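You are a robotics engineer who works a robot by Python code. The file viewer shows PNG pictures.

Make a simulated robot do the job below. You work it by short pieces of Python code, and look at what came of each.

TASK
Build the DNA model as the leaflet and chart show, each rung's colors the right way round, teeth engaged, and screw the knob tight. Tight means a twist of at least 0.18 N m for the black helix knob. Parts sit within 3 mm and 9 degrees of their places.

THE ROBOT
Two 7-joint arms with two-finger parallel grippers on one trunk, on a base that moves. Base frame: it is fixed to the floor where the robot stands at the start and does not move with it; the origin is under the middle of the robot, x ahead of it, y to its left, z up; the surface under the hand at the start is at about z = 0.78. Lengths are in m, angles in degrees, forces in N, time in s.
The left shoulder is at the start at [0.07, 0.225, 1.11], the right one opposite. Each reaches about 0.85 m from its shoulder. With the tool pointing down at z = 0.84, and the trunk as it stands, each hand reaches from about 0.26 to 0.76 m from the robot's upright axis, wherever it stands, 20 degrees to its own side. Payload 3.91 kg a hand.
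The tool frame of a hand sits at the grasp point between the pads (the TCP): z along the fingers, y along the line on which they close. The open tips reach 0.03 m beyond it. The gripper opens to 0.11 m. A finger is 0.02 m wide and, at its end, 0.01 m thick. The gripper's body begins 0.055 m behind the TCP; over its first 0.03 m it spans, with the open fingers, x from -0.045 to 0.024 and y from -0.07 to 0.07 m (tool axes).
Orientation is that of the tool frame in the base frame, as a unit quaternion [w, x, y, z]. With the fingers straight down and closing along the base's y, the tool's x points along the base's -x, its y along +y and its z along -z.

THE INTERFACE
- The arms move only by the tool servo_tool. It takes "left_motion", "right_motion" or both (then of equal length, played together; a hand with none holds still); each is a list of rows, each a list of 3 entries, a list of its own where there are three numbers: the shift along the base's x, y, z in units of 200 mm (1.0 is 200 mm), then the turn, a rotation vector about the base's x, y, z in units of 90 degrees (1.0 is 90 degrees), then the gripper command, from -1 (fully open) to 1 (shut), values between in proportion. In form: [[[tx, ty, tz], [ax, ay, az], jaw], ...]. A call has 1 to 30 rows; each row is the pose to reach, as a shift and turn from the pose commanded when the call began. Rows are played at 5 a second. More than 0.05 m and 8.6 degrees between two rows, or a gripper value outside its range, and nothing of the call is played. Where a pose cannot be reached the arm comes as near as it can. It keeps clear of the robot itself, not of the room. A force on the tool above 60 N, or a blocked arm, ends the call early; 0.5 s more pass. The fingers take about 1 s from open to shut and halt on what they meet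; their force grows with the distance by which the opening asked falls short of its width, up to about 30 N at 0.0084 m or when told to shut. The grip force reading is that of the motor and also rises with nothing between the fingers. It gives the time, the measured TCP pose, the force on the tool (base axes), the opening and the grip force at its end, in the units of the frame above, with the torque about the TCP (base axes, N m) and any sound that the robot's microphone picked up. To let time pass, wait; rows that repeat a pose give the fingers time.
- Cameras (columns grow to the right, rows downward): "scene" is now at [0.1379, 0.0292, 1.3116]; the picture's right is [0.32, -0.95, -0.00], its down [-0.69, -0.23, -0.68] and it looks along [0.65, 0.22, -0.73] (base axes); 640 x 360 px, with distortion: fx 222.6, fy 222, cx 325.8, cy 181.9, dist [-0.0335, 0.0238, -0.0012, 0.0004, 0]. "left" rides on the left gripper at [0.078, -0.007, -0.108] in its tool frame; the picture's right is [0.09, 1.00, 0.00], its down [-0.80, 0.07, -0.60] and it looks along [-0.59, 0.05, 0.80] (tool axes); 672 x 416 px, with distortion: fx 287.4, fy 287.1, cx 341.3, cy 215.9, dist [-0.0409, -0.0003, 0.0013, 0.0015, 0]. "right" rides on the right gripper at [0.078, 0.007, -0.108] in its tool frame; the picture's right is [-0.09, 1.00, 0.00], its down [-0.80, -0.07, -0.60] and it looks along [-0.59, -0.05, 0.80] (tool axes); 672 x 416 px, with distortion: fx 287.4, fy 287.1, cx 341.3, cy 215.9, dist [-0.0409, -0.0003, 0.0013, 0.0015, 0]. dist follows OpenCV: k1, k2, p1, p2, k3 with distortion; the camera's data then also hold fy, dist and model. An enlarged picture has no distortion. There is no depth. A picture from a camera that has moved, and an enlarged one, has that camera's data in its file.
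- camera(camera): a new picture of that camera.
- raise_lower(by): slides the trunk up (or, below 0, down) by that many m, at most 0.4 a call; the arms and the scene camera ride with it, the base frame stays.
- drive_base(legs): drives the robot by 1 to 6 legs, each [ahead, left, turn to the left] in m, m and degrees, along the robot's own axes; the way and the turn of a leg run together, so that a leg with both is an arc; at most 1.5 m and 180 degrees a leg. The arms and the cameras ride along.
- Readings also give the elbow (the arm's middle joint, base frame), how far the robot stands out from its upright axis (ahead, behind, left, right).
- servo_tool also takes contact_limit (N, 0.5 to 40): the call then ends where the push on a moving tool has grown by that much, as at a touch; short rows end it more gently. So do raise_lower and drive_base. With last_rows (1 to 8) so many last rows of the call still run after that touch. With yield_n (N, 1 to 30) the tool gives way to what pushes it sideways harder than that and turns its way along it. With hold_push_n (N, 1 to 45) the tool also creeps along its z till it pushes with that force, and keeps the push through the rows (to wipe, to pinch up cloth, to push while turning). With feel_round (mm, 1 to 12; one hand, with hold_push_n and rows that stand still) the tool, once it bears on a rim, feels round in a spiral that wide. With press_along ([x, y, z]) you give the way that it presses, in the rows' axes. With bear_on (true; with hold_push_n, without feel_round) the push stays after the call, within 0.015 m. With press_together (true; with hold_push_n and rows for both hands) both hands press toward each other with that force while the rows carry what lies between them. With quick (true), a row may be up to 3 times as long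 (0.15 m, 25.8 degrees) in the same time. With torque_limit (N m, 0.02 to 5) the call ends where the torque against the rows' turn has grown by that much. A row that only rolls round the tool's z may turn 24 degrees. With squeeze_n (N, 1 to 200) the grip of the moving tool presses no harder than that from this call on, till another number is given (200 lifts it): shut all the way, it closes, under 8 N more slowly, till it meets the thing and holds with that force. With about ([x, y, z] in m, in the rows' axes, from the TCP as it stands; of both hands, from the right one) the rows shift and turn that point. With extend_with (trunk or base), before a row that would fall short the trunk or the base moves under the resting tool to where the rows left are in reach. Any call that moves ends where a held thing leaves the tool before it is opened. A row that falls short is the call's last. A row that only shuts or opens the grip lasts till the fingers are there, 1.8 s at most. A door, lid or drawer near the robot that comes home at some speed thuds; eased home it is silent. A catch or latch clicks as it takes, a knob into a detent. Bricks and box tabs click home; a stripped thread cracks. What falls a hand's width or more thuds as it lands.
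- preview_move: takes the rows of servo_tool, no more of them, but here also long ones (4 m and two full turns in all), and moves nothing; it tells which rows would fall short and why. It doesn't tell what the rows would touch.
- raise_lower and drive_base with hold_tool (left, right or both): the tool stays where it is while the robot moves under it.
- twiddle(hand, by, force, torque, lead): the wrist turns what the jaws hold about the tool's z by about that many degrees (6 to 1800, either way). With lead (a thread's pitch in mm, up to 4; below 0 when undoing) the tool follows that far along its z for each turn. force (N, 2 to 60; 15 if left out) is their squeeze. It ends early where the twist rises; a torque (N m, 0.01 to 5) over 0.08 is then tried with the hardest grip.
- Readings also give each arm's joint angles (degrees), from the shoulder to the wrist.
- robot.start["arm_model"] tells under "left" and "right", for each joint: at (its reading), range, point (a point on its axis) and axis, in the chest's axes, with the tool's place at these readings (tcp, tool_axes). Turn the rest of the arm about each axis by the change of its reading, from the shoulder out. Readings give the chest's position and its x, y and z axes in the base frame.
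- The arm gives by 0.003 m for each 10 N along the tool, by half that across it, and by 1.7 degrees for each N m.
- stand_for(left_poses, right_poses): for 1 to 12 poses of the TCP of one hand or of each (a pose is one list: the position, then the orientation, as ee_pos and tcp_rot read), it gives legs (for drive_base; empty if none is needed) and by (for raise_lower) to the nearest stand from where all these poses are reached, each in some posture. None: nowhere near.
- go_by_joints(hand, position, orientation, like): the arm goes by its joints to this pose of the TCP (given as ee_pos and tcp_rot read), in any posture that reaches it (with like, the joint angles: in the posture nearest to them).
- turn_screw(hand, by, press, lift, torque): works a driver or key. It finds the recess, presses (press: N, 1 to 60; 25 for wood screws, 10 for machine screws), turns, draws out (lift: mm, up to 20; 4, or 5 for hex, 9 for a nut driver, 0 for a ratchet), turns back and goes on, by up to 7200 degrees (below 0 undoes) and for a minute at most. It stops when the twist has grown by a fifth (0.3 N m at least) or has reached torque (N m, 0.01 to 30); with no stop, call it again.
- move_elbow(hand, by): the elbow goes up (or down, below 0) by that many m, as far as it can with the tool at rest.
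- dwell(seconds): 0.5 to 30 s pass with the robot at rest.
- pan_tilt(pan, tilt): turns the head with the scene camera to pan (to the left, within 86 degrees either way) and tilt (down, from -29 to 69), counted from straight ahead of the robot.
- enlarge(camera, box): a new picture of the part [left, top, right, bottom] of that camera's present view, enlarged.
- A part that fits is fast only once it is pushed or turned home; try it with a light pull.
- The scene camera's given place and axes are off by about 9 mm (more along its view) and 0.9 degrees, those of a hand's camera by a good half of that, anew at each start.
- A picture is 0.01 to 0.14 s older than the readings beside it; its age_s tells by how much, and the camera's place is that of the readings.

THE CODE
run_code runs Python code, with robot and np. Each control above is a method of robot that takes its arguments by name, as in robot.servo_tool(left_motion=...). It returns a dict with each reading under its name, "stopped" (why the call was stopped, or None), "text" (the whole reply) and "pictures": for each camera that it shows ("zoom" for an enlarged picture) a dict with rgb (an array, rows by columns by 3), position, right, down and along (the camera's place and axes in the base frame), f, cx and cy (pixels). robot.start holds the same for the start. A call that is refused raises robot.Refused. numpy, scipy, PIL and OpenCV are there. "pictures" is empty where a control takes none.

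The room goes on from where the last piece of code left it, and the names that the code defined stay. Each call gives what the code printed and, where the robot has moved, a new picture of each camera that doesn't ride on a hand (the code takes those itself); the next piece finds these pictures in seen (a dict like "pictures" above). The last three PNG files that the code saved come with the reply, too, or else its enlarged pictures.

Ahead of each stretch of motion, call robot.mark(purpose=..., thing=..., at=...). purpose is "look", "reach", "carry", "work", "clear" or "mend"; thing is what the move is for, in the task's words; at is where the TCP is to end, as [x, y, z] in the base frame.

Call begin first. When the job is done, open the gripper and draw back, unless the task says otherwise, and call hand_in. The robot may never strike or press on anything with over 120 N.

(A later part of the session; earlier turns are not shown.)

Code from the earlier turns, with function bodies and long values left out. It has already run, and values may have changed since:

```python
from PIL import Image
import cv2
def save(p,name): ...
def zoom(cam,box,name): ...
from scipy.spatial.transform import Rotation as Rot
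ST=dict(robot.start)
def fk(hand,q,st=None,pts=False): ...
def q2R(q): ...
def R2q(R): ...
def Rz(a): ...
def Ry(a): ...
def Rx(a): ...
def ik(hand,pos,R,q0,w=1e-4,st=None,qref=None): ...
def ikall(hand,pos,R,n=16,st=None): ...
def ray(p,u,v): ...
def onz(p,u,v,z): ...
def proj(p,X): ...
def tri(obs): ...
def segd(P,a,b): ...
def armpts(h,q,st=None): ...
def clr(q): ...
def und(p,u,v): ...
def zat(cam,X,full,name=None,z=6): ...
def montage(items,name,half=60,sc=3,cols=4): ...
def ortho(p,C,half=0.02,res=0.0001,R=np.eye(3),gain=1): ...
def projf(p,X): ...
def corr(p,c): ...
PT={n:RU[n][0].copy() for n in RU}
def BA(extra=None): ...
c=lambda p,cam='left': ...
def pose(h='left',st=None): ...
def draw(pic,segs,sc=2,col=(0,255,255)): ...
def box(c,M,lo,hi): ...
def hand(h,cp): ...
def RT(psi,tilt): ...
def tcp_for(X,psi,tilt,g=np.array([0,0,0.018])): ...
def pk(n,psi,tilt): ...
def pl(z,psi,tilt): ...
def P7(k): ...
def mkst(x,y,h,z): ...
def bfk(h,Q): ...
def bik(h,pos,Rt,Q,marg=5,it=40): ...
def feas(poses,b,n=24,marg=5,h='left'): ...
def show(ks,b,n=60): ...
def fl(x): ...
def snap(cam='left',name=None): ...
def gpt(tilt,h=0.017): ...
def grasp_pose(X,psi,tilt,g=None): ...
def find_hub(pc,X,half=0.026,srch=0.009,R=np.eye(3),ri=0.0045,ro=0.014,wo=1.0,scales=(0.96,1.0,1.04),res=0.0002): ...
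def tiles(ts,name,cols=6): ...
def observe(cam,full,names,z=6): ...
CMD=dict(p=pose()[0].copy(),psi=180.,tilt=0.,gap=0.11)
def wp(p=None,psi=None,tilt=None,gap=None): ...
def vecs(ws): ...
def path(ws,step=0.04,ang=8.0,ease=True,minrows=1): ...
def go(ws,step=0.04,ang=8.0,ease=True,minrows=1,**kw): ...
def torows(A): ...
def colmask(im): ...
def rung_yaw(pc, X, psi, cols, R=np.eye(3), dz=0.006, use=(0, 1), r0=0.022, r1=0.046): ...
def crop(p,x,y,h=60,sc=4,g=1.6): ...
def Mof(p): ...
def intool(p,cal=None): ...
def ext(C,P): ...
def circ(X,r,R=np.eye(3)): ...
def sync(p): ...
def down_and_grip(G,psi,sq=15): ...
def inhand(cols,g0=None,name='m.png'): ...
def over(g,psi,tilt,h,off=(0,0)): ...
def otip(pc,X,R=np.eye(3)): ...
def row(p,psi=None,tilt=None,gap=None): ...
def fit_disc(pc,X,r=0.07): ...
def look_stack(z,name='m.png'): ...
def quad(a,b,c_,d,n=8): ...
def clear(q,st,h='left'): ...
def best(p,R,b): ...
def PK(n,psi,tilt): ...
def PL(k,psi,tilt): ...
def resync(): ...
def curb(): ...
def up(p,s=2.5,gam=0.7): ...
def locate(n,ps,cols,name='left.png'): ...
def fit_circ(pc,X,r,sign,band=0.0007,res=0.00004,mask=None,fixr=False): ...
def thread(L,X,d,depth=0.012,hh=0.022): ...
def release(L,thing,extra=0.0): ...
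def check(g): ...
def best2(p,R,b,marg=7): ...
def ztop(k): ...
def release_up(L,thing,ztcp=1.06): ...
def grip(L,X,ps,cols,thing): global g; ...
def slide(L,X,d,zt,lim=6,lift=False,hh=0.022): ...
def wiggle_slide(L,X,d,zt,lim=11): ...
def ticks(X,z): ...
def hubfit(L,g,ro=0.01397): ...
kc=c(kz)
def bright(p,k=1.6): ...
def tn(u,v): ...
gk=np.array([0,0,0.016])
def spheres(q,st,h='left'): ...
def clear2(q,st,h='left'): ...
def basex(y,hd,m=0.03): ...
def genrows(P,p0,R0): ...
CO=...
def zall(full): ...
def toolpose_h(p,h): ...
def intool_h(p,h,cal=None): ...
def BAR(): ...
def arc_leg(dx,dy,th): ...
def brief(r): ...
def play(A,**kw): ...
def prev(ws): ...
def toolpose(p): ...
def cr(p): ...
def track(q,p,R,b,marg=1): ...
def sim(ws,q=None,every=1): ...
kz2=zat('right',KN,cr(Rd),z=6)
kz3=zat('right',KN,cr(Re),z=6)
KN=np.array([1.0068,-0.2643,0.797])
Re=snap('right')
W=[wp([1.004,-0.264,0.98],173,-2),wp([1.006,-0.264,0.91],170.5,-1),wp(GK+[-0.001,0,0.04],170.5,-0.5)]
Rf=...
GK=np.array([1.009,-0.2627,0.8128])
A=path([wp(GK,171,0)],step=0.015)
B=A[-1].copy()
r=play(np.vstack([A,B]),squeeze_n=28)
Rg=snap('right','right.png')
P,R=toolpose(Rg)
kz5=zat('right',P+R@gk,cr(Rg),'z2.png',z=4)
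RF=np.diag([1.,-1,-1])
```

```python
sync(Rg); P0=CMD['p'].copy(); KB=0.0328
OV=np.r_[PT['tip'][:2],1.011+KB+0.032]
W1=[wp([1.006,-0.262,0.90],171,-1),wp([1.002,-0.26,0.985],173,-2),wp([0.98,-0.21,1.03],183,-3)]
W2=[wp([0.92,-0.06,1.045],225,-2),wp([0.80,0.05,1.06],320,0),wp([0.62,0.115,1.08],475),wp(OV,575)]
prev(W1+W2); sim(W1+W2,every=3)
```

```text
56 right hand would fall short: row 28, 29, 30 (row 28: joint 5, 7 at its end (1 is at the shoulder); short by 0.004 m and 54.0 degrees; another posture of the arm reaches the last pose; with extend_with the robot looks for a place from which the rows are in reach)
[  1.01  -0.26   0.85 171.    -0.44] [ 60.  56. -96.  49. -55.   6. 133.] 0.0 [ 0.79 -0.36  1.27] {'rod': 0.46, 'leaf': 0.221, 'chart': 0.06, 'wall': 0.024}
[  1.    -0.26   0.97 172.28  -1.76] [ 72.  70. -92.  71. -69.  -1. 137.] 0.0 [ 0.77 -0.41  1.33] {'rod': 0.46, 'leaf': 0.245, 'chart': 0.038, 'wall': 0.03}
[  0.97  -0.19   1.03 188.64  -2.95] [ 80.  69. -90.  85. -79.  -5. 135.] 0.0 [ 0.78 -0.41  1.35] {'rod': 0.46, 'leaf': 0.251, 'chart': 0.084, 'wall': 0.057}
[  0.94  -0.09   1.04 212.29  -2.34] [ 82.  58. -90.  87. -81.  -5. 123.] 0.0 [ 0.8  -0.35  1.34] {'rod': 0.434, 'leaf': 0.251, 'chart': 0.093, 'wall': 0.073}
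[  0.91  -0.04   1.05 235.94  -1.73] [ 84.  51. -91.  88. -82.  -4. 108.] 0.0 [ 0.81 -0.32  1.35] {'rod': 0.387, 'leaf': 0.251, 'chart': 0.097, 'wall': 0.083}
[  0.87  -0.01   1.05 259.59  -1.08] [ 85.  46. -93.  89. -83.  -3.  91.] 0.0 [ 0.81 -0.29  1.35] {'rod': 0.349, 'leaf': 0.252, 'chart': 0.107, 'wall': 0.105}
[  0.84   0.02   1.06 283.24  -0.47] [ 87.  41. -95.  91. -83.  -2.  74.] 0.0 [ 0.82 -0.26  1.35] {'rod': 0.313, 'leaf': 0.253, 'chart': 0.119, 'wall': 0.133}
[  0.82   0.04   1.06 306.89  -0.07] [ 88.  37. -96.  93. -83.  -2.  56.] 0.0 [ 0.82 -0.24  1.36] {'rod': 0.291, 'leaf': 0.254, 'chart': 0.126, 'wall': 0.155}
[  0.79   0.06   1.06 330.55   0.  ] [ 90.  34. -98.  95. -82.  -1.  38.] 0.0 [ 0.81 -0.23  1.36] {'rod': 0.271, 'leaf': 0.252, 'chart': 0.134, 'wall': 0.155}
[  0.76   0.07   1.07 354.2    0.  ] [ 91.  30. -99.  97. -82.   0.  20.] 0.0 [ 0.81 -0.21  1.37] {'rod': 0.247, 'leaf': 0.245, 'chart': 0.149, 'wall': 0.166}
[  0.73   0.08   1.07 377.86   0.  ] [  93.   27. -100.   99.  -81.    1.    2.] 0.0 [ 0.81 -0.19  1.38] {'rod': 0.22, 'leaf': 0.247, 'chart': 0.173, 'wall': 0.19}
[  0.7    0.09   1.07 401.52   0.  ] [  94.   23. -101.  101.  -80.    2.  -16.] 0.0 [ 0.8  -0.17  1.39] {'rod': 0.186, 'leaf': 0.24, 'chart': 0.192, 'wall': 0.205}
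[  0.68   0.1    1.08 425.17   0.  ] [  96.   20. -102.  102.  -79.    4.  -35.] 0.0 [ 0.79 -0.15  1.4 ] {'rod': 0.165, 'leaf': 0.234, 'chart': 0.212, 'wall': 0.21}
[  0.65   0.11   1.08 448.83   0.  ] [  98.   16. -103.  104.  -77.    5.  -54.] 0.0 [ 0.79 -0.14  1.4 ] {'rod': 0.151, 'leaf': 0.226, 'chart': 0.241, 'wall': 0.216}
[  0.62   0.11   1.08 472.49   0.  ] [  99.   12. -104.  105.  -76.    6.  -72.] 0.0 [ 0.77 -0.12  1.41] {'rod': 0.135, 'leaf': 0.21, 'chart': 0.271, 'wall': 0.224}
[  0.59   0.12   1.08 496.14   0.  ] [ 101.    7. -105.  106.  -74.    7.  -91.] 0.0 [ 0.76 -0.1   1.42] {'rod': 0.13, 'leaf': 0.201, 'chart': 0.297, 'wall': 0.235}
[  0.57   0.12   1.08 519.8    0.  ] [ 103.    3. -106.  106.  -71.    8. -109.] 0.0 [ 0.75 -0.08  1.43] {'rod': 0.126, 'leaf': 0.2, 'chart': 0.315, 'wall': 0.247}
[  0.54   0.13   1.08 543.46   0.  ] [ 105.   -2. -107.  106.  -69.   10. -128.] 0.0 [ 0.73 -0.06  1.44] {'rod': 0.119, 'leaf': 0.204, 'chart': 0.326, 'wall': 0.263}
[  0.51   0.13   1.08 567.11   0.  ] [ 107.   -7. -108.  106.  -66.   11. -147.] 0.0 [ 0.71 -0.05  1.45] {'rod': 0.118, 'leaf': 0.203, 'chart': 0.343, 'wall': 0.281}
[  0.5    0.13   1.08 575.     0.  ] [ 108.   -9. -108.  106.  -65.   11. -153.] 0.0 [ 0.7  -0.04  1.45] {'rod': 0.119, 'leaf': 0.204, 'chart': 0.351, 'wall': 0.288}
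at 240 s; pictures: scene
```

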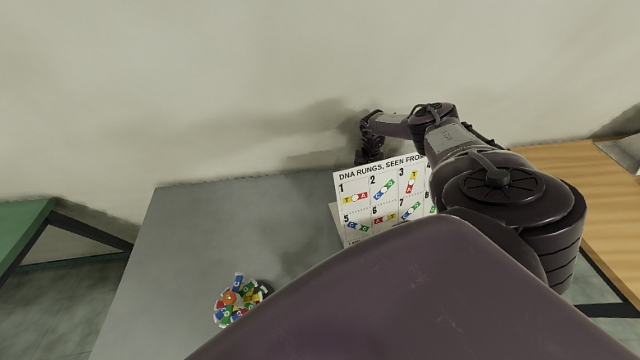

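```python
robot.mark(purpose='carry',thing='black helix knob',at=fl(np.r_[PT['tip'][:2],1.011+KB]))
A=path(W1+W2,step=0.03,ang=8.3); print(len(A))
k=len(A)//2
r=play(A[:k]); print(clear2(ST['right_joint angles'],ST,'right'))
Rh=snap('right','z1.png'); Rhz=zat('right',PT['tip'],cr(Rh),z=6)
print(robot.preview_move(right_motion=torows(A[k:k+30]))['text'])
```

```text
58
stop: None | pos [0.7696, 0.0639, 1.0613] F [0.5, 0.2, -0.8] T [-0.04, 0.0, -0.02] gap 0.0282 30.1 q [105.5, 29.7, -117.9, 101.7, -67.3, 8.8, 34.2] elb [0.8016, -0.2072, 1.4313] chest [0.3234, -0.1239, 1.3677] t 246.8
   right joints allow a turn about the tool's z of [140.0, -220.0]
   rows 29 err mm [-1.6095 -0.6501 -2.4596] deg [ 0.34 -0.05  0.04]
{'rod': 0.257, 'leaf': 0.242, 'chart': 0.14, 'wall': 0.164}
every row is in reach
at 247 s; pictures: scene, z1.png
```

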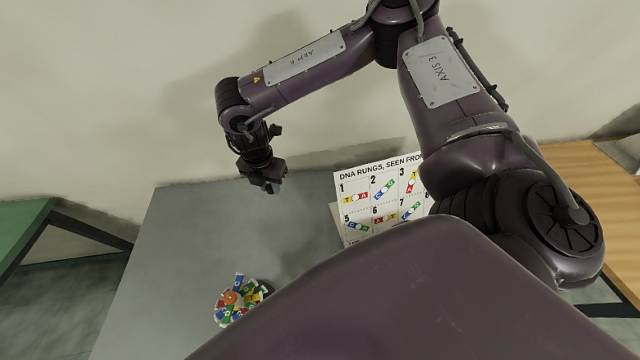

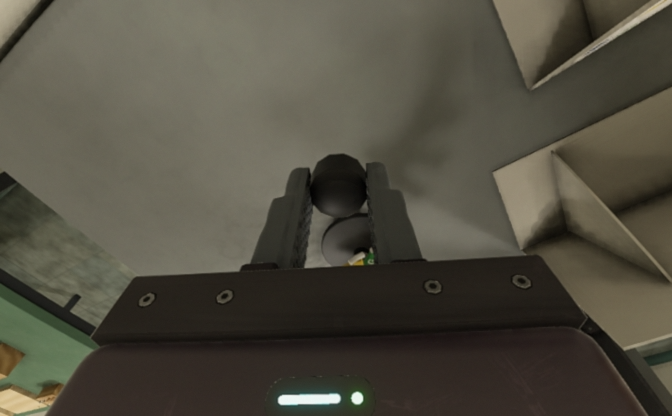

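```python
sync(Rh); OV[2]=1.011+KB+0.046
A=path([wp([0.62,0.115,1.085],475),wp(OV,575)],step=0.03,ang=8.5); print(len(A))
if len(A)>30: A=path([wp([0.62,0.115,1.085],475),wp(OV,567)],step=0.03,ang=8.5)
r=play(A)
def views(name='m.png'):
    Ri=snap('right'); P,R=toolpose(Ri); print('tool',P,np.degrees(Rot.from_matrix(R@RT(CMD['psi'],0).T).as_rotvec()).round(2))
    zr=zat('right',(PT['tip']+P+R@[0,0,0.024])/2,cr(Ri),z=3.5)
    Ll=snap('left'); zl=zat('left',PT['tip']+[0,0,0.01],c(Ll),z=9); S=snap('scene'); zs=zat('scene',PT['tip']+[0,0,0.01],c(S,'scene'),z=10)
    Image.fromarray(np.hstack([cv2.resize(bright(p_,1.4)['rgb'],(672,416)) for p_ in (zr,zl,zs)])).save(name); return Ri,zr,c(zl),c(zs,'scene')
Ri,zr,zl,zs=views()
zt=zat('right',PT['tip'],cr(Ri),z=6); P,R=toolpose(Ri); Rw=Rz(CMD['psi'])
kz6=zat('right',P+R@gk,cr(Ri),z=4)
Image.fromarray(np.hstack([ortho(cr(zt),PT['tip'],0.02,0.00005,R=Rw,gain=1.4),ortho(intool_h(kz6,'right'),[0,0,0.017],0.025,0.00005,R=RF,gain=2.5)[20:820,100:900]])).save('z1.png')
```

```text
29
stop: None | pos [0.4989, 0.13, 1.0906] F [0.1, -1.0, 0.2] T [0.0, 0.03, 0.04] gap 0.0282 29.9 q [130.2, -14.5, -119.1, 111.7, -40.0, 23.0, -141.1] elb [0.6343, -0.0514, 1.5485] chest [0.3227, -0.1218, 1.368] t 253.1
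   right joints allow a turn about the tool's z of [330.0, -10.0]
   rows 29 err mm [0.8 0.3 0.8] deg [-0.33 -0.1   0.17]
tool [0.4981 0.1304 1.0916] [-0.26 -0.21  0.1 ]
at 253 s; pictures: scene, z1.png
```

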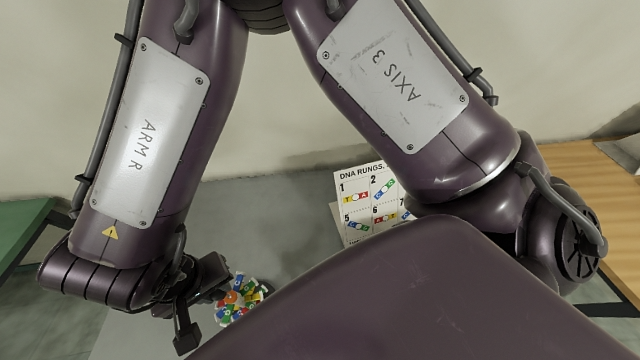

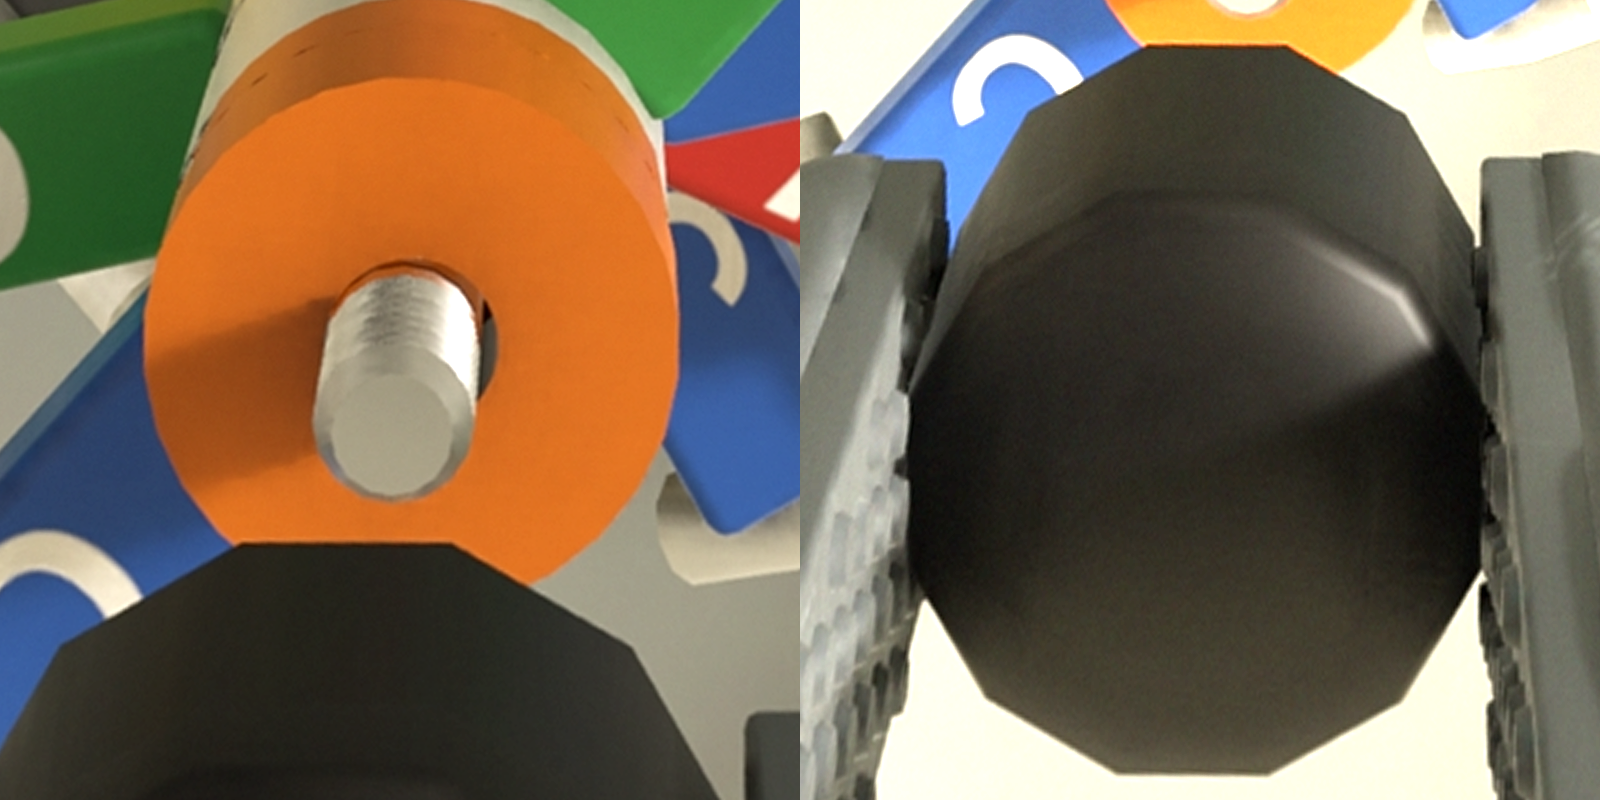

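```python
ztc=cr(zt)
Xs=find_hub(ztc,np.r_[PT['tip'][:2],1.0025],half=0.02,res=0.0001,srch=0.001)[0]
q=dict(ztc); a=np.asarray(ztc['rgb']).astype(float); k_=a[...,0].astype(np.uint8); q['rgb']=np.dstack([k_]*3)
Xs=np.r_[PT['tip'][:2],1.0025]+Rw@[-0.0007,-0.0003,0]
Xo,ro_,no_=fit_circ(q,Xs,0.014,0,band=0.0012); print('spacer',Xo,ro_,no_,'z by scale',(ztc['position']+(Xo-ztc['position'])*13.965/ro_))
T_,r_,n_=fit_circ(ztc,PT['tip']+Rw@[-0.0017,0.0003,0],0.003,0,band=0.0004); print('tip',T_,r_,n_)
Kb=P+R@[-0.0003,-0.0001,KB]; print('knob bottom',Kb,'tip-knob',(T_-Kb)*1e3)
def poly(C,R): return np.array([C+0.015*(np.cos(t_)*R[:,0]+np.sin(t_)*R[:,1]) for t_ in np.radians(15+30*np.arange(13))])
segs=[poly(Kb,R),poly(Kb+[0,0,0.016],R),circ(PT['tip'],0.003),circ(np.r_[PT['tip'][:2],1.0025],0.014)]
Ll=snap('left'); zl=c(zat('left',PT['tip']+[0,0,0.025],c(Ll),z=6)); S=snap('scene'); zs=c(zat('scene',PT['tip']+[0,0,0.025],c(S,'scene'),z=8),'scene')
Image.fromarray(draw(bright(zl,1.5),segs)).save('z1.png'); Image.fromarray(draw(bright(zs,1.5),segs)).save('z2.png')
```

```text
spacer [0.4985 0.1302 1.0025] 14.010771474749768 88 z by scale [0.4983 0.1301 1.0031]
tip [0.4997 0.1304 1.011 ] 3.018576634990472 136
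knob bottom [0.4986 0.1304 1.0588] tip-knob [  1.1968  -0.0011 -47.769 ]
at 253 s; pictures: z1.png, z2.png
```

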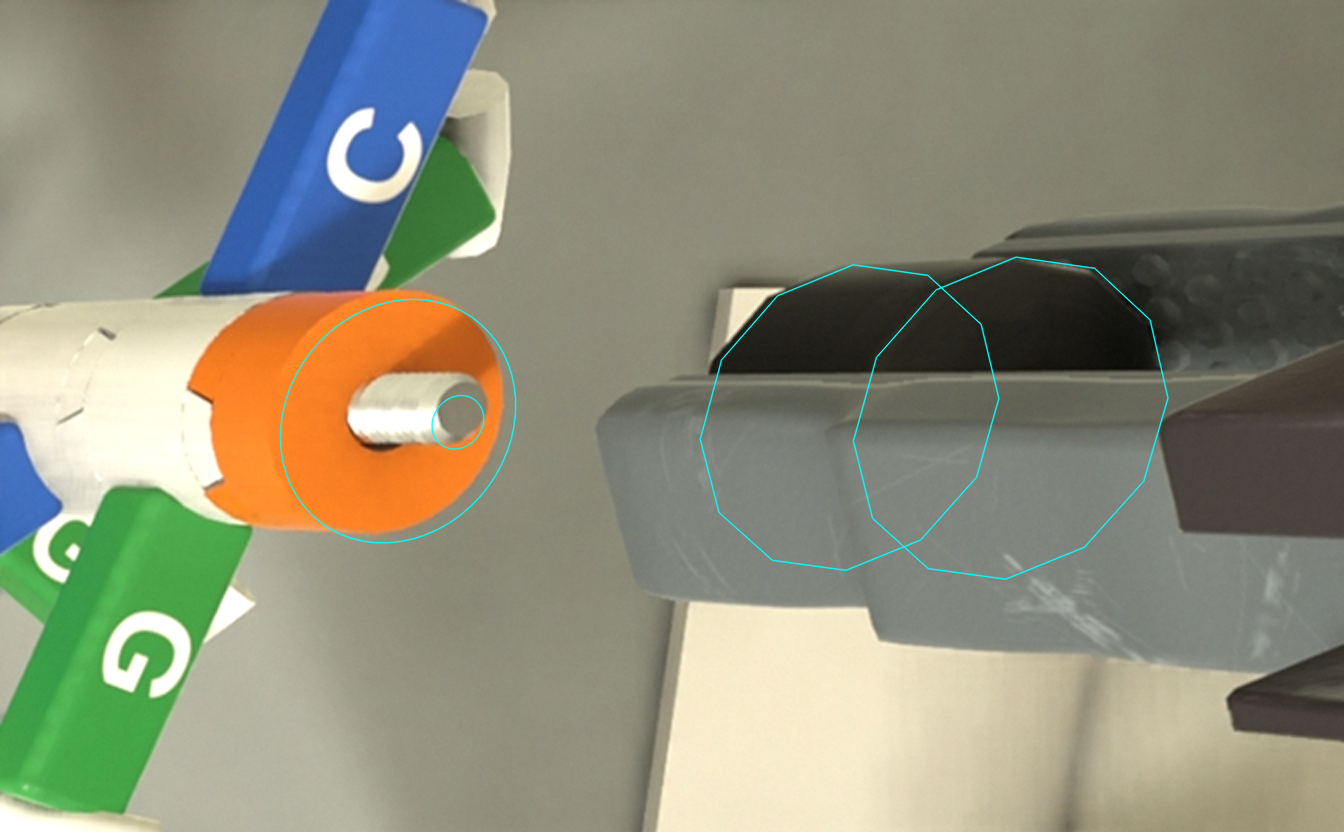

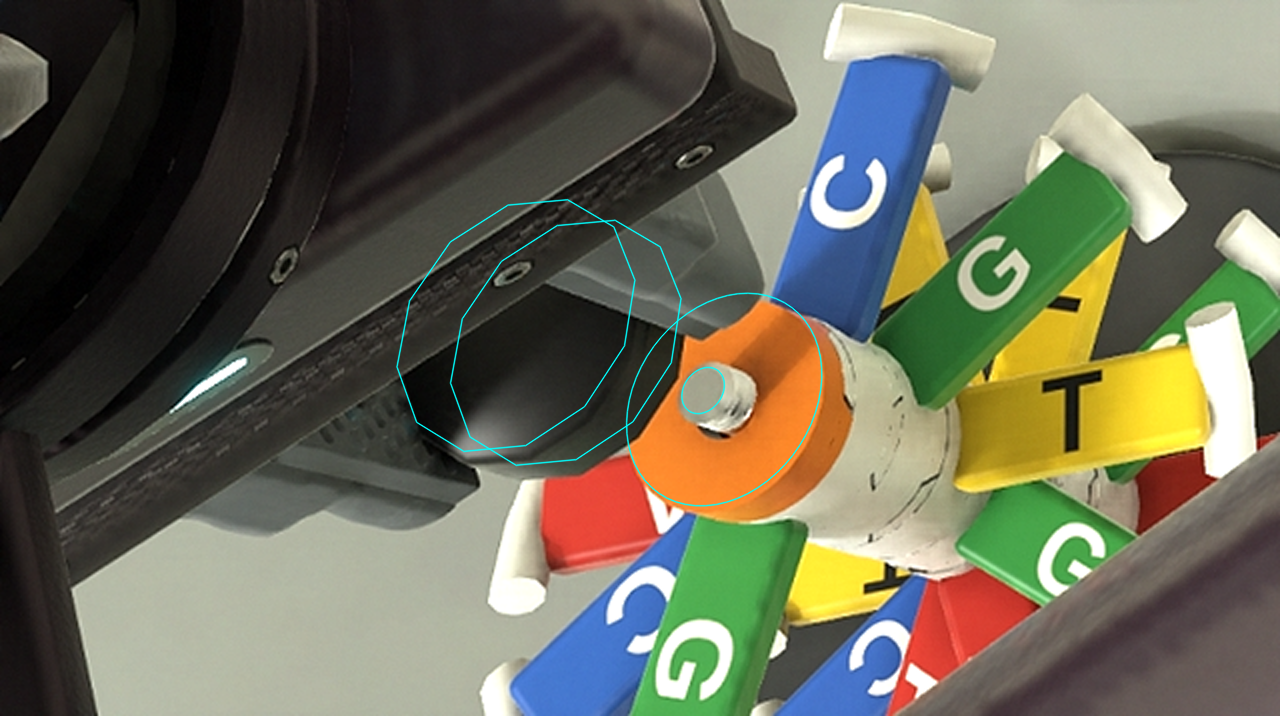

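```python
sync(Ri); P=CMD['p'].copy(); d=np.array([0.00095,-0.0003,0])
zs_=[0.004,0.012,0.024,0.036,0.042,0.045,0.0465,0.048,0.049,0.050,0.051,0.052,0.053,0.054]
r=play(np.array([row(P+d-[0,0,z]) for z in zs_]),contact_limit=4)
Ri,zr,zl,zs=views('z1.png'); print('knob bottom z',toolpose(Ri)[0][2]-KB,pose('right')[0][2]-KB)
```

```text
stop: stopped in row 13 (right hand): the force on the tool changed by as much as was asked; the commanded pose now lies on the row's line, as far along as the tool got | pos [0.499, 0.1304, 1.0377] F [-1.3, 2.2, -0.1] T [0.05, 0.0, 0.03] gap 0.0282 30.0 q [118.3, -16.0, -121.7, 108.0, -45.0, 14.8, -145.1] elb [0.6574, -0.0283, 1.4925] chest [0.3215, -0.1236, 1.3673] t 256.9
   right joints allow a turn about the tool's z of [330.0, -20.0]
   rows 14 err mm [-0.081   0.2717  0.1323] deg [-0.26 -0.32  0.02]
tool [0.4987 0.1309 1.0386] [-0.17 -0.23 -0.04]
knob bottom z 1.0057598474715645 1.0049000000000001
at 257 s; pictures: scene
```

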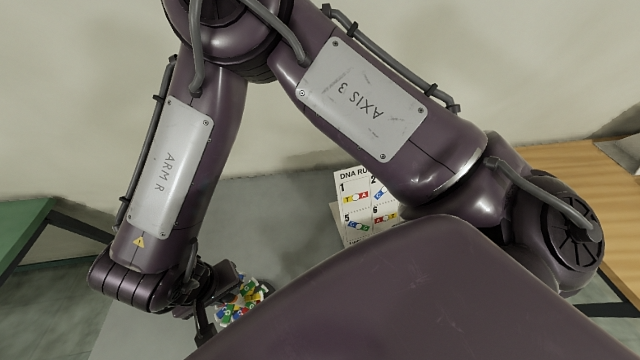

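```python
def views(name='m.png'):
    Ri=snap('right'); P,R=toolpose(Ri); print('tool',P,'psi',np.degrees(np.arctan2(R[0,1],-R[1,1])).round(1),'z axis',R[:,2])
    zr=zat('right',PT['tip'],cr(Ri),z=2.5)
    Ll=snap('left'); zl=zat('left',PT['tip']-[0,0,0.01],c(Ll),z=6); S=snap('scene'); zs=zat('scene',PT['tip']-[0,0,0.01],c(S,'scene'),z=7)
    ims=[cv2.resize(bright(p_,1.4)['rgb'],(672,416)) for p_ in (zr,zl,zs)]+[cv2.resize(np.asarray(zat('left',PT['tip']-[0,0,0.1],c(Ll),z=2.5)['rgb']),(672,416))]
    Image.fromarray(np.vstack([np.hstack(ims[:2]),np.hstack(ims[2:])])).save(name); return Ri,zr,c(zl),c(zs,'scene')
Ri,zr,zl,zs=views('v.png')
```

```text
tool [0.4987 0.1309 1.0386] psi -145.0 z axis [ 0.004 -0.003 -1.   ]
at 257 s; pictures: v.png
```

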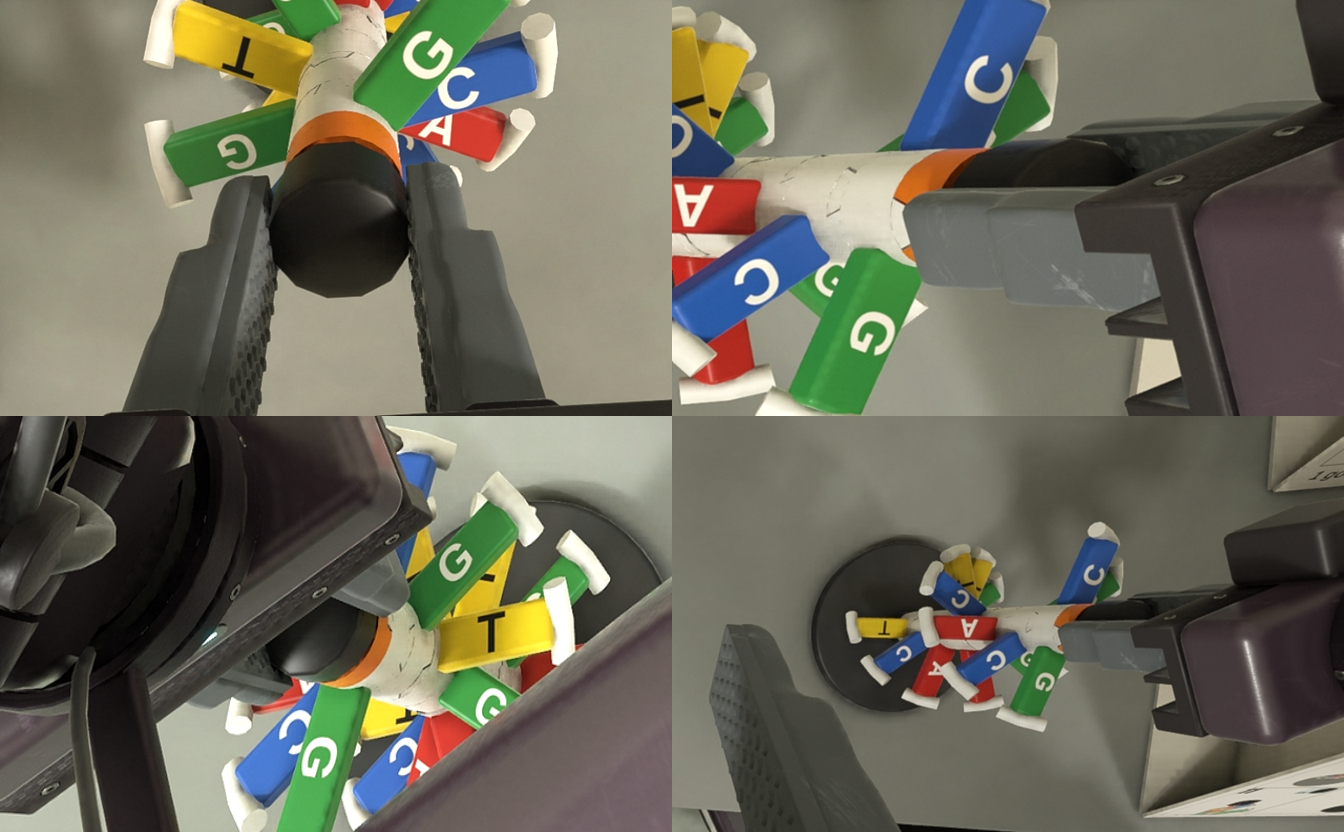

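```python
sync(Ri); P=CMD['p'].copy(); ps0=CMD['psi']
robot.mark(purpose='work',thing='black helix knob',at=fl(P-[0,0,0.003]))
angs=np.r_[6,18,np.arange(36,289,18),300]
r=play(np.array([row(P+[-0.0002,0.0003,0],ps0-a_) for a_ in angs]),hold_push_n=4,torque_limit=0.15)
print(r['text'][-600:])
Ri,zr,zl,zs=views('v2.png')
```

```text
stop: None | pos [0.4979, 0.13, 1.0376] F [-3.0, 3.4, 3.9] T [0.03, -0.07, 0.01] gap 0.0282 30.0 q [83.1, -4.0, -96.9, 101.8, -84.9, -8.5, 138.9] elb [0.7251, -0.0511, 1.3302] chest [0.3212, -0.1235, 1.3674] t 260.9
   right joints allow a turn about the tool's z of [30.0, -290.0]
   rows 18 err mm [-0.5719 -1.2366 -0.9598] deg [ 0.32  0.01 -0.38]
, -0.678, -0.002]
right_ft_force: [-3.0, 3.4, 3.9]
right_torque: [0.03, -0.07, 0.01]
right_finger_gap: 0.0282
right_gripper_force: 30.0
right_joint angles: [83.1, -4.0, -96.9, 101.8, -84.9, -8.5, 138.9]
right_elbow: [0.7251, -0.0511, 1.3302]
right joints allow a turn about the tool's z of: [30.0, -290.0]
trunk travel left (down, up): [-0.862, 0.078]
robot x, y, heading: [0.3199, -0.1264, 37.6]
stands out: [0.443, 0.265, 0.595, 0.279]
chest position: [0.3212, -0.1235, 1.3674]
chest axes: [[0.7903, 0.6127, -0.0028], [-0.6127, 0.7903, -0.0032], [0.0003, 0.0042, 1.0]]
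head pan, tilt: [-38.0, 56.1]
tool [0.4982 0.1313 1.0384] psi -85.4 z axis [-0.0003  0.0075 -1.    ]
at 261 s; pictures: scene, v2.png
```

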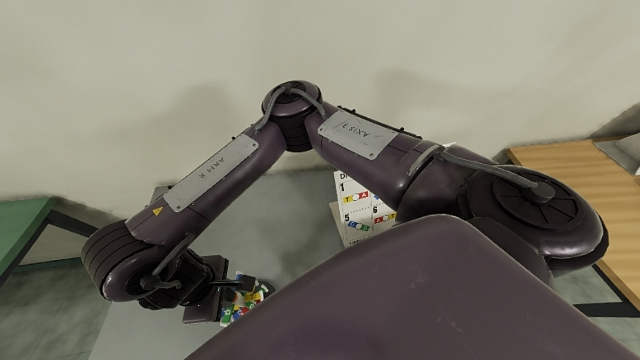

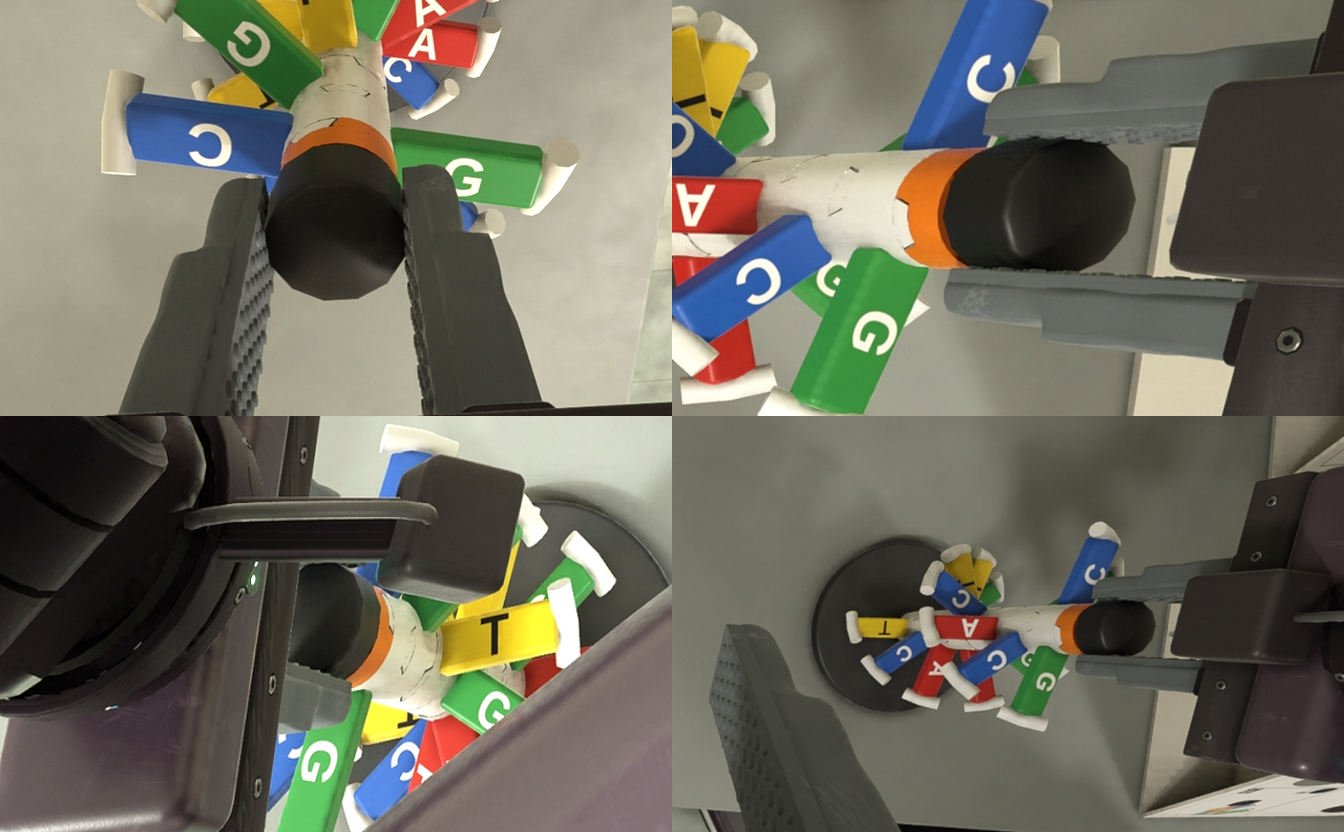

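```python
sync(Ri); P=CMD['p'].copy()
r=play(np.array([row(P+[-0.0004,0.0005,z]) for z in (0.001,0.0022,0.0022,0.0022,0.0022)]))
```

```text
stop: None | pos [0.4979, 0.13, 1.0377] F [-2.1, 4.1, -0.9] T [0.11, -0.08, 0.04] gap 0.0282 29.5 q [87.7, -4.6, -100.2, 102.9, -80.5, -4.9, 140.4] elb [0.7226, -0.0479, 1.3507] chest [0.3214, -0.1215, 1.3657] t 262.0
   left_mean force [-0.07, -0.03, 0.03]
   right_mean force [-3.13, 3.36, -1.19]
   right joints allow a turn about the tool's z of [30.0, -250.0]
   rows 5 err mm [ 0.1384 -1.8226 -2.8934] deg [ 0.25 -0.07 -0.38]
at 262 s; pictures: scene
```

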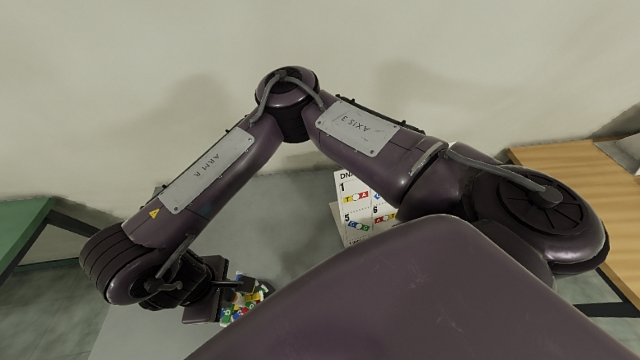

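```python
P=CMD['p'].copy()
r=play(np.array([row(P+[-0.0007,0.0008,0.0008])]*4))
Ri,zr,zl2,zs2=views('v3.png')
```

```text
stop: None | pos [0.4978, 0.1301, 1.0376] F [-1.9, 1.2, -4.5] T [0.07, -0.11, -0.02] gap 0.0282 30.3 q [89.6, -5.2, -101.5, 103.1, -78.8, -3.4, 140.9] elb [0.7225, -0.0432, 1.3597] chest [0.3215, -0.1219, 1.3647] t 262.9
   left_mean force [-0.17, -0.29, 0.11]
   right_mean force [-1.28, 1.68, -3.71]
   right joints allow a turn about the tool's z of [30.0, -240.0]
   rows 4 err mm [ 0.7384 -2.5226 -3.7934] deg [ 0.09 -0.24 -0.06]
tool [0.4979 0.131  1.0378] psi -85.1 z axis [ 0.0013  0.0037 -1.    ]
at 263 s; pictures: scene, v3.png
```

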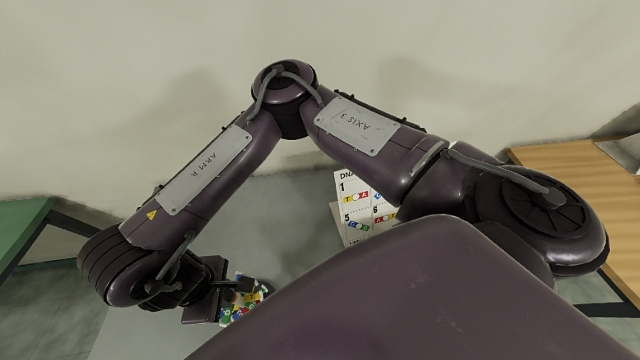

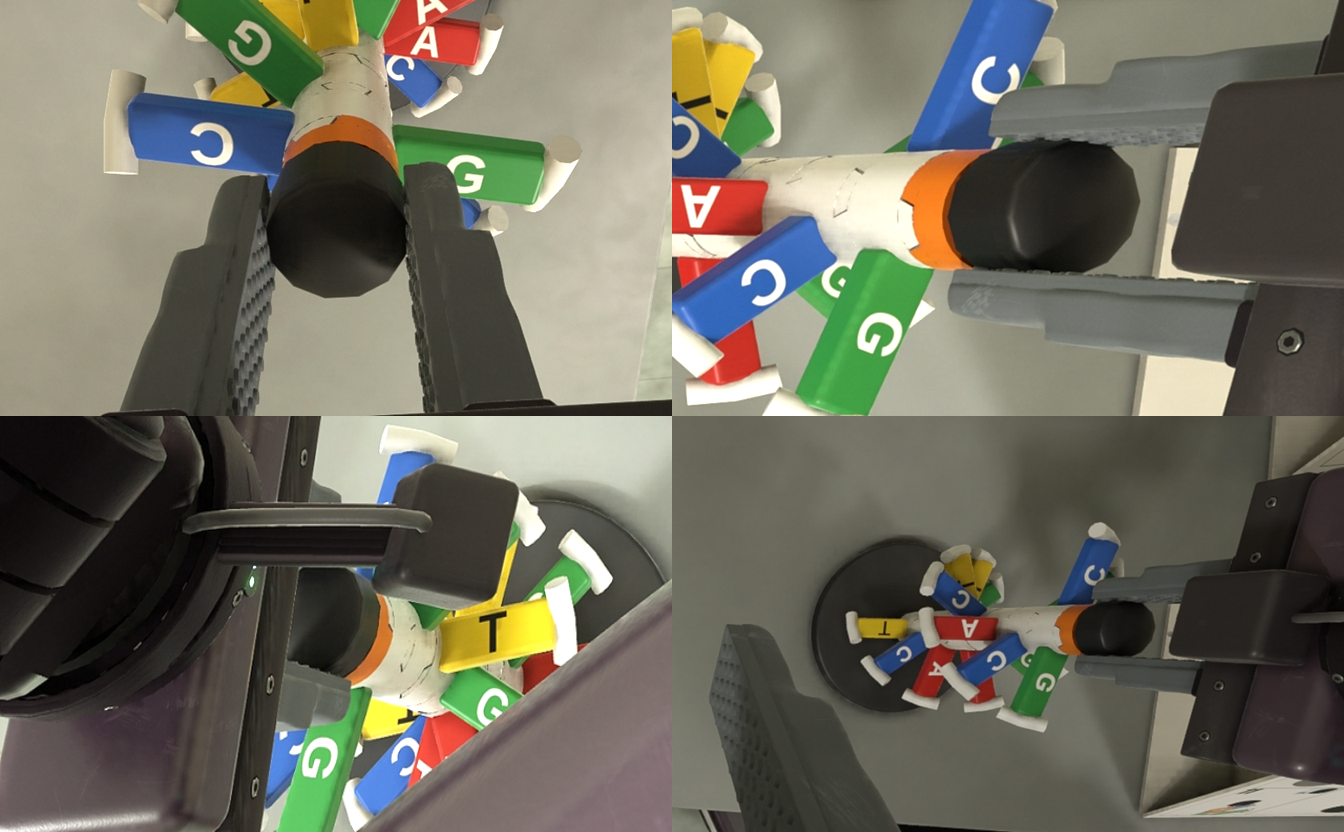

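```python
P=CMD['p'].copy()
robot.mark(purpose='work',thing='black helix knob',at=[0.498,0.130,1.0355])
r=play(np.array([row(P+[-0.0004,0.0005,-0.0018])]))
r=robot.twiddle(hand='right',by=1260,force=20,torque=0.25,lead=1.25); ST.update(r); print(r['text'])
Ri,zr,zl2,zs2=views('v4.png')
```

```text
stop: None | pos [0.4978, 0.1301, 1.0376] F [-1.0, -2.1, -1.2] T [0.05, -0.09, -0.02] gap 0.0282 30.2 q [90.4, -5.7, -102.7, 102.7, -77.6, -2.8, 140.8] elb [0.719, -0.0423, 1.3639] chest [0.3216, -0.1252, 1.3682] t 263.6
   right joints allow a turn about the tool's z of [30.0, -220.0]
   rows 1 err mm [ 1.1384 -3.0226 -1.9934] deg [ 0.01 -0.32 -0.06]
time: 312.4
left_ee_pos: [0.4187, 0.4063, 1.2358]
left_tcp_rot: [-0.016, 0.97, 0.067, 0.233]
left_ft_force: [0.3, -1.0, -0.7]
left_mean force: [0.19, -0.05, -0.14]
left_torque: [0.0, 0.0, -0.02]
left_finger_gap: 0.0595
left_gripper_force: 0.0
left_joint angles: [110.0, 97.4, -85.2, 126.2, -83.9, 12.1, -87.4]
left_elbow: [0.0393, 0.3208, 1.3602]
right_ee_pos: [0.4971, 0.129, 1.0362]
right_tcp_rot: [0.004, 0.784, 0.621, 0.003]
right_ft_force: [0.6, -0.2, -0.3]
right_mean force: [-0.21, 0.53, -0.37]
right_torque: [0.01, 0.0, -0.01]
right_finger_gap: 0.0441
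right_gripper_force: 0.1
right_joint angles: [96.1, -7.5, -107.4, 104.0, -71.4, 1.1, -18.2]
right_elbow: [0.7131, -0.0347, 1.3946]
trunk travel left (down, up): [-0.863, 0.077]
robot x, y, heading: [0.3199, -0.1265, 37.6]
stands out: [0.443, 0.265, 0.594, 0.283]
chest position: [0.3219, -0.1229, 1.368]
chest axes: [[0.7903, 0.6127, -0.003], [-0.6127, 0.7903, -0.0025], [0.0009, 0.0038, 1.0]]
head pan, tilt: [-38.0, 56.1]
fingers rolled: 798.0
strokes: 8
stopped: the twist at the wrist rose to the torque asked for
tool [0.4966 0.1285 1.0363] psi 76.7 z axis [ 0.0097 -0.0027 -0.9999]
at 312 s; pictures: scene, v4.png
```

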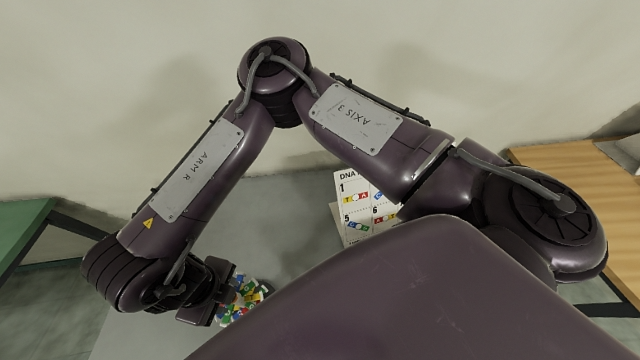

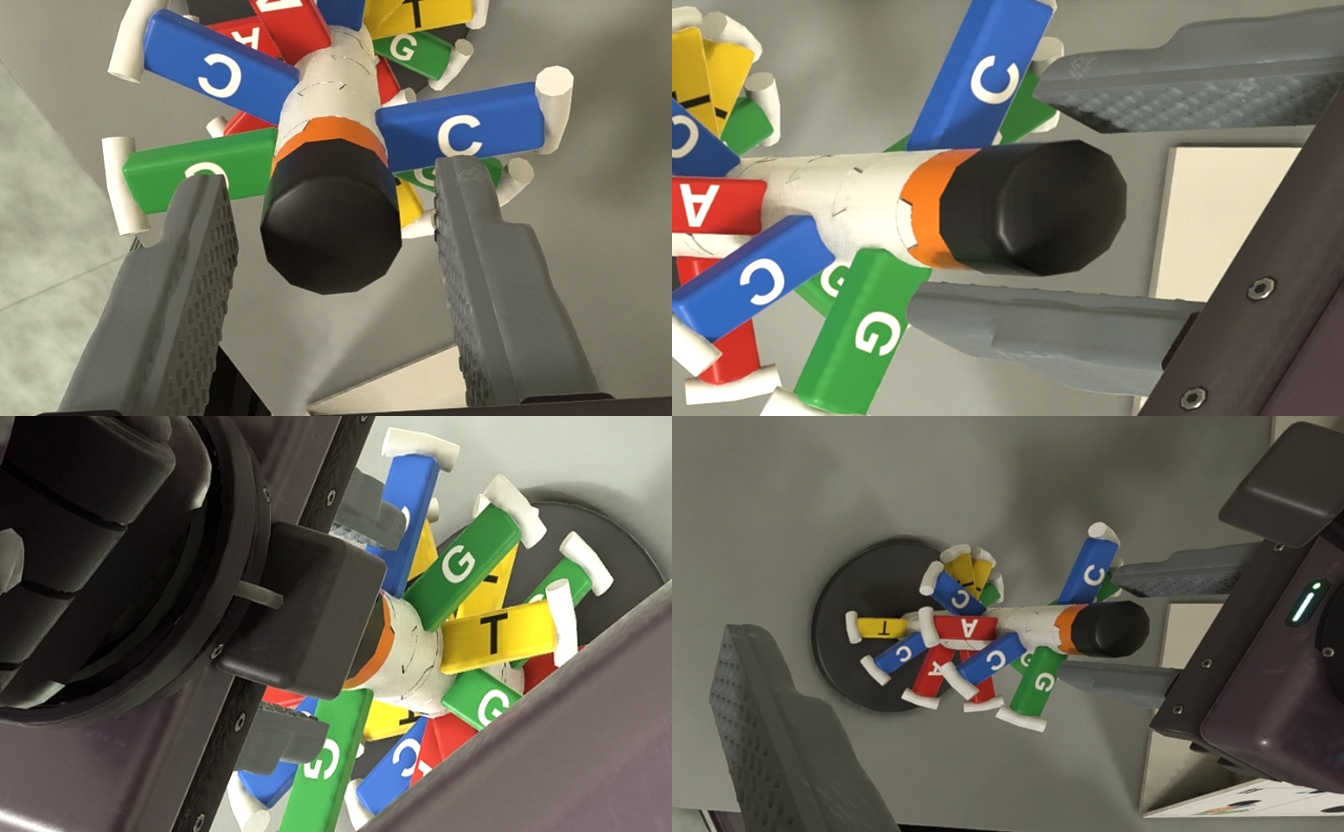

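```python
P,R=toolpose(Ri); CMD.update(p=P.copy(),psi=float(np.degrees(np.arctan2(R[0,1],-R[1,1]))),tilt=0.0,gap=0.044)
E=np.array([0.60,0.20,1.15])
robot.mark(purpose='clear',thing='black helix knob',at=fl(E))
W=[wp(P+[0,0,0.045],gap=0.075),wp(E,gap=0.11)]
if prev(W): r=go(W,step=0.03)
Ll=snap('left'); zl=c(zat('left',PT['tip']-[0,0,0.01],c(Ll),z=6))
C0=np.array([0.4990,0.1297])
Image.fromarray(draw(bright(zl,1.5),[circ(np.r_[C0,z],r_) for z,r_ in [(1.0188,0.015),(1.0028,0.015),(0.9888,0.014),(0.9668,0.014),(0.9448,0.014)]])).save('f1.png')
Rj=snap('right'); S=snap('scene')
a=zat('left',PT['tip']-[0,0,0.11],c(Ll),z=3.6); b=zat('scene',PT['tip']-[0,0,0.1],c(S,'scene'),z=5)
Image.fromarray(np.vstack([np.hstack([cv2.resize(np.asarray(x['rgb']),(672,416)) for x in (a,b)]),np.hstack([Rj['rgb'],Ll['rgb']])])).save('f2.png')
print('chart, leaflet corners now predicted at',projf(c(S,'scene'),np.array([CO['chartTL']])),projf(c(Ll),np.array([CO['chartBL'],CO['leafBL']])))
```

```text
5 every row is in reach
stop: None | pos [0.6017, 0.2011, 1.1482] F [-0.5, -0.7, -0.8] T [-0.01, 0.01, 0.03] gap 0.1101 0.1 q [115.4, -3.7, -109.0, 89.9, -69.5, 24.8, -35.1] elb [0.706, -0.0665, 1.49] chest [0.3223, -0.1222, 1.3665] t 314.7
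   right joints allow a turn about the tool's z of [210.0, -150.0]
   rows 9 err mm [ 1.7  1.1 -1.8] deg [ 0.01 -0.57  0.06]
chart, leaflet corners now predicted at [[333.409  172.1711]] [[624.9355 116.2366]
 [577.7629 249.3039]]
at 315 s; pictures: scene, f1.png, f2.png
```

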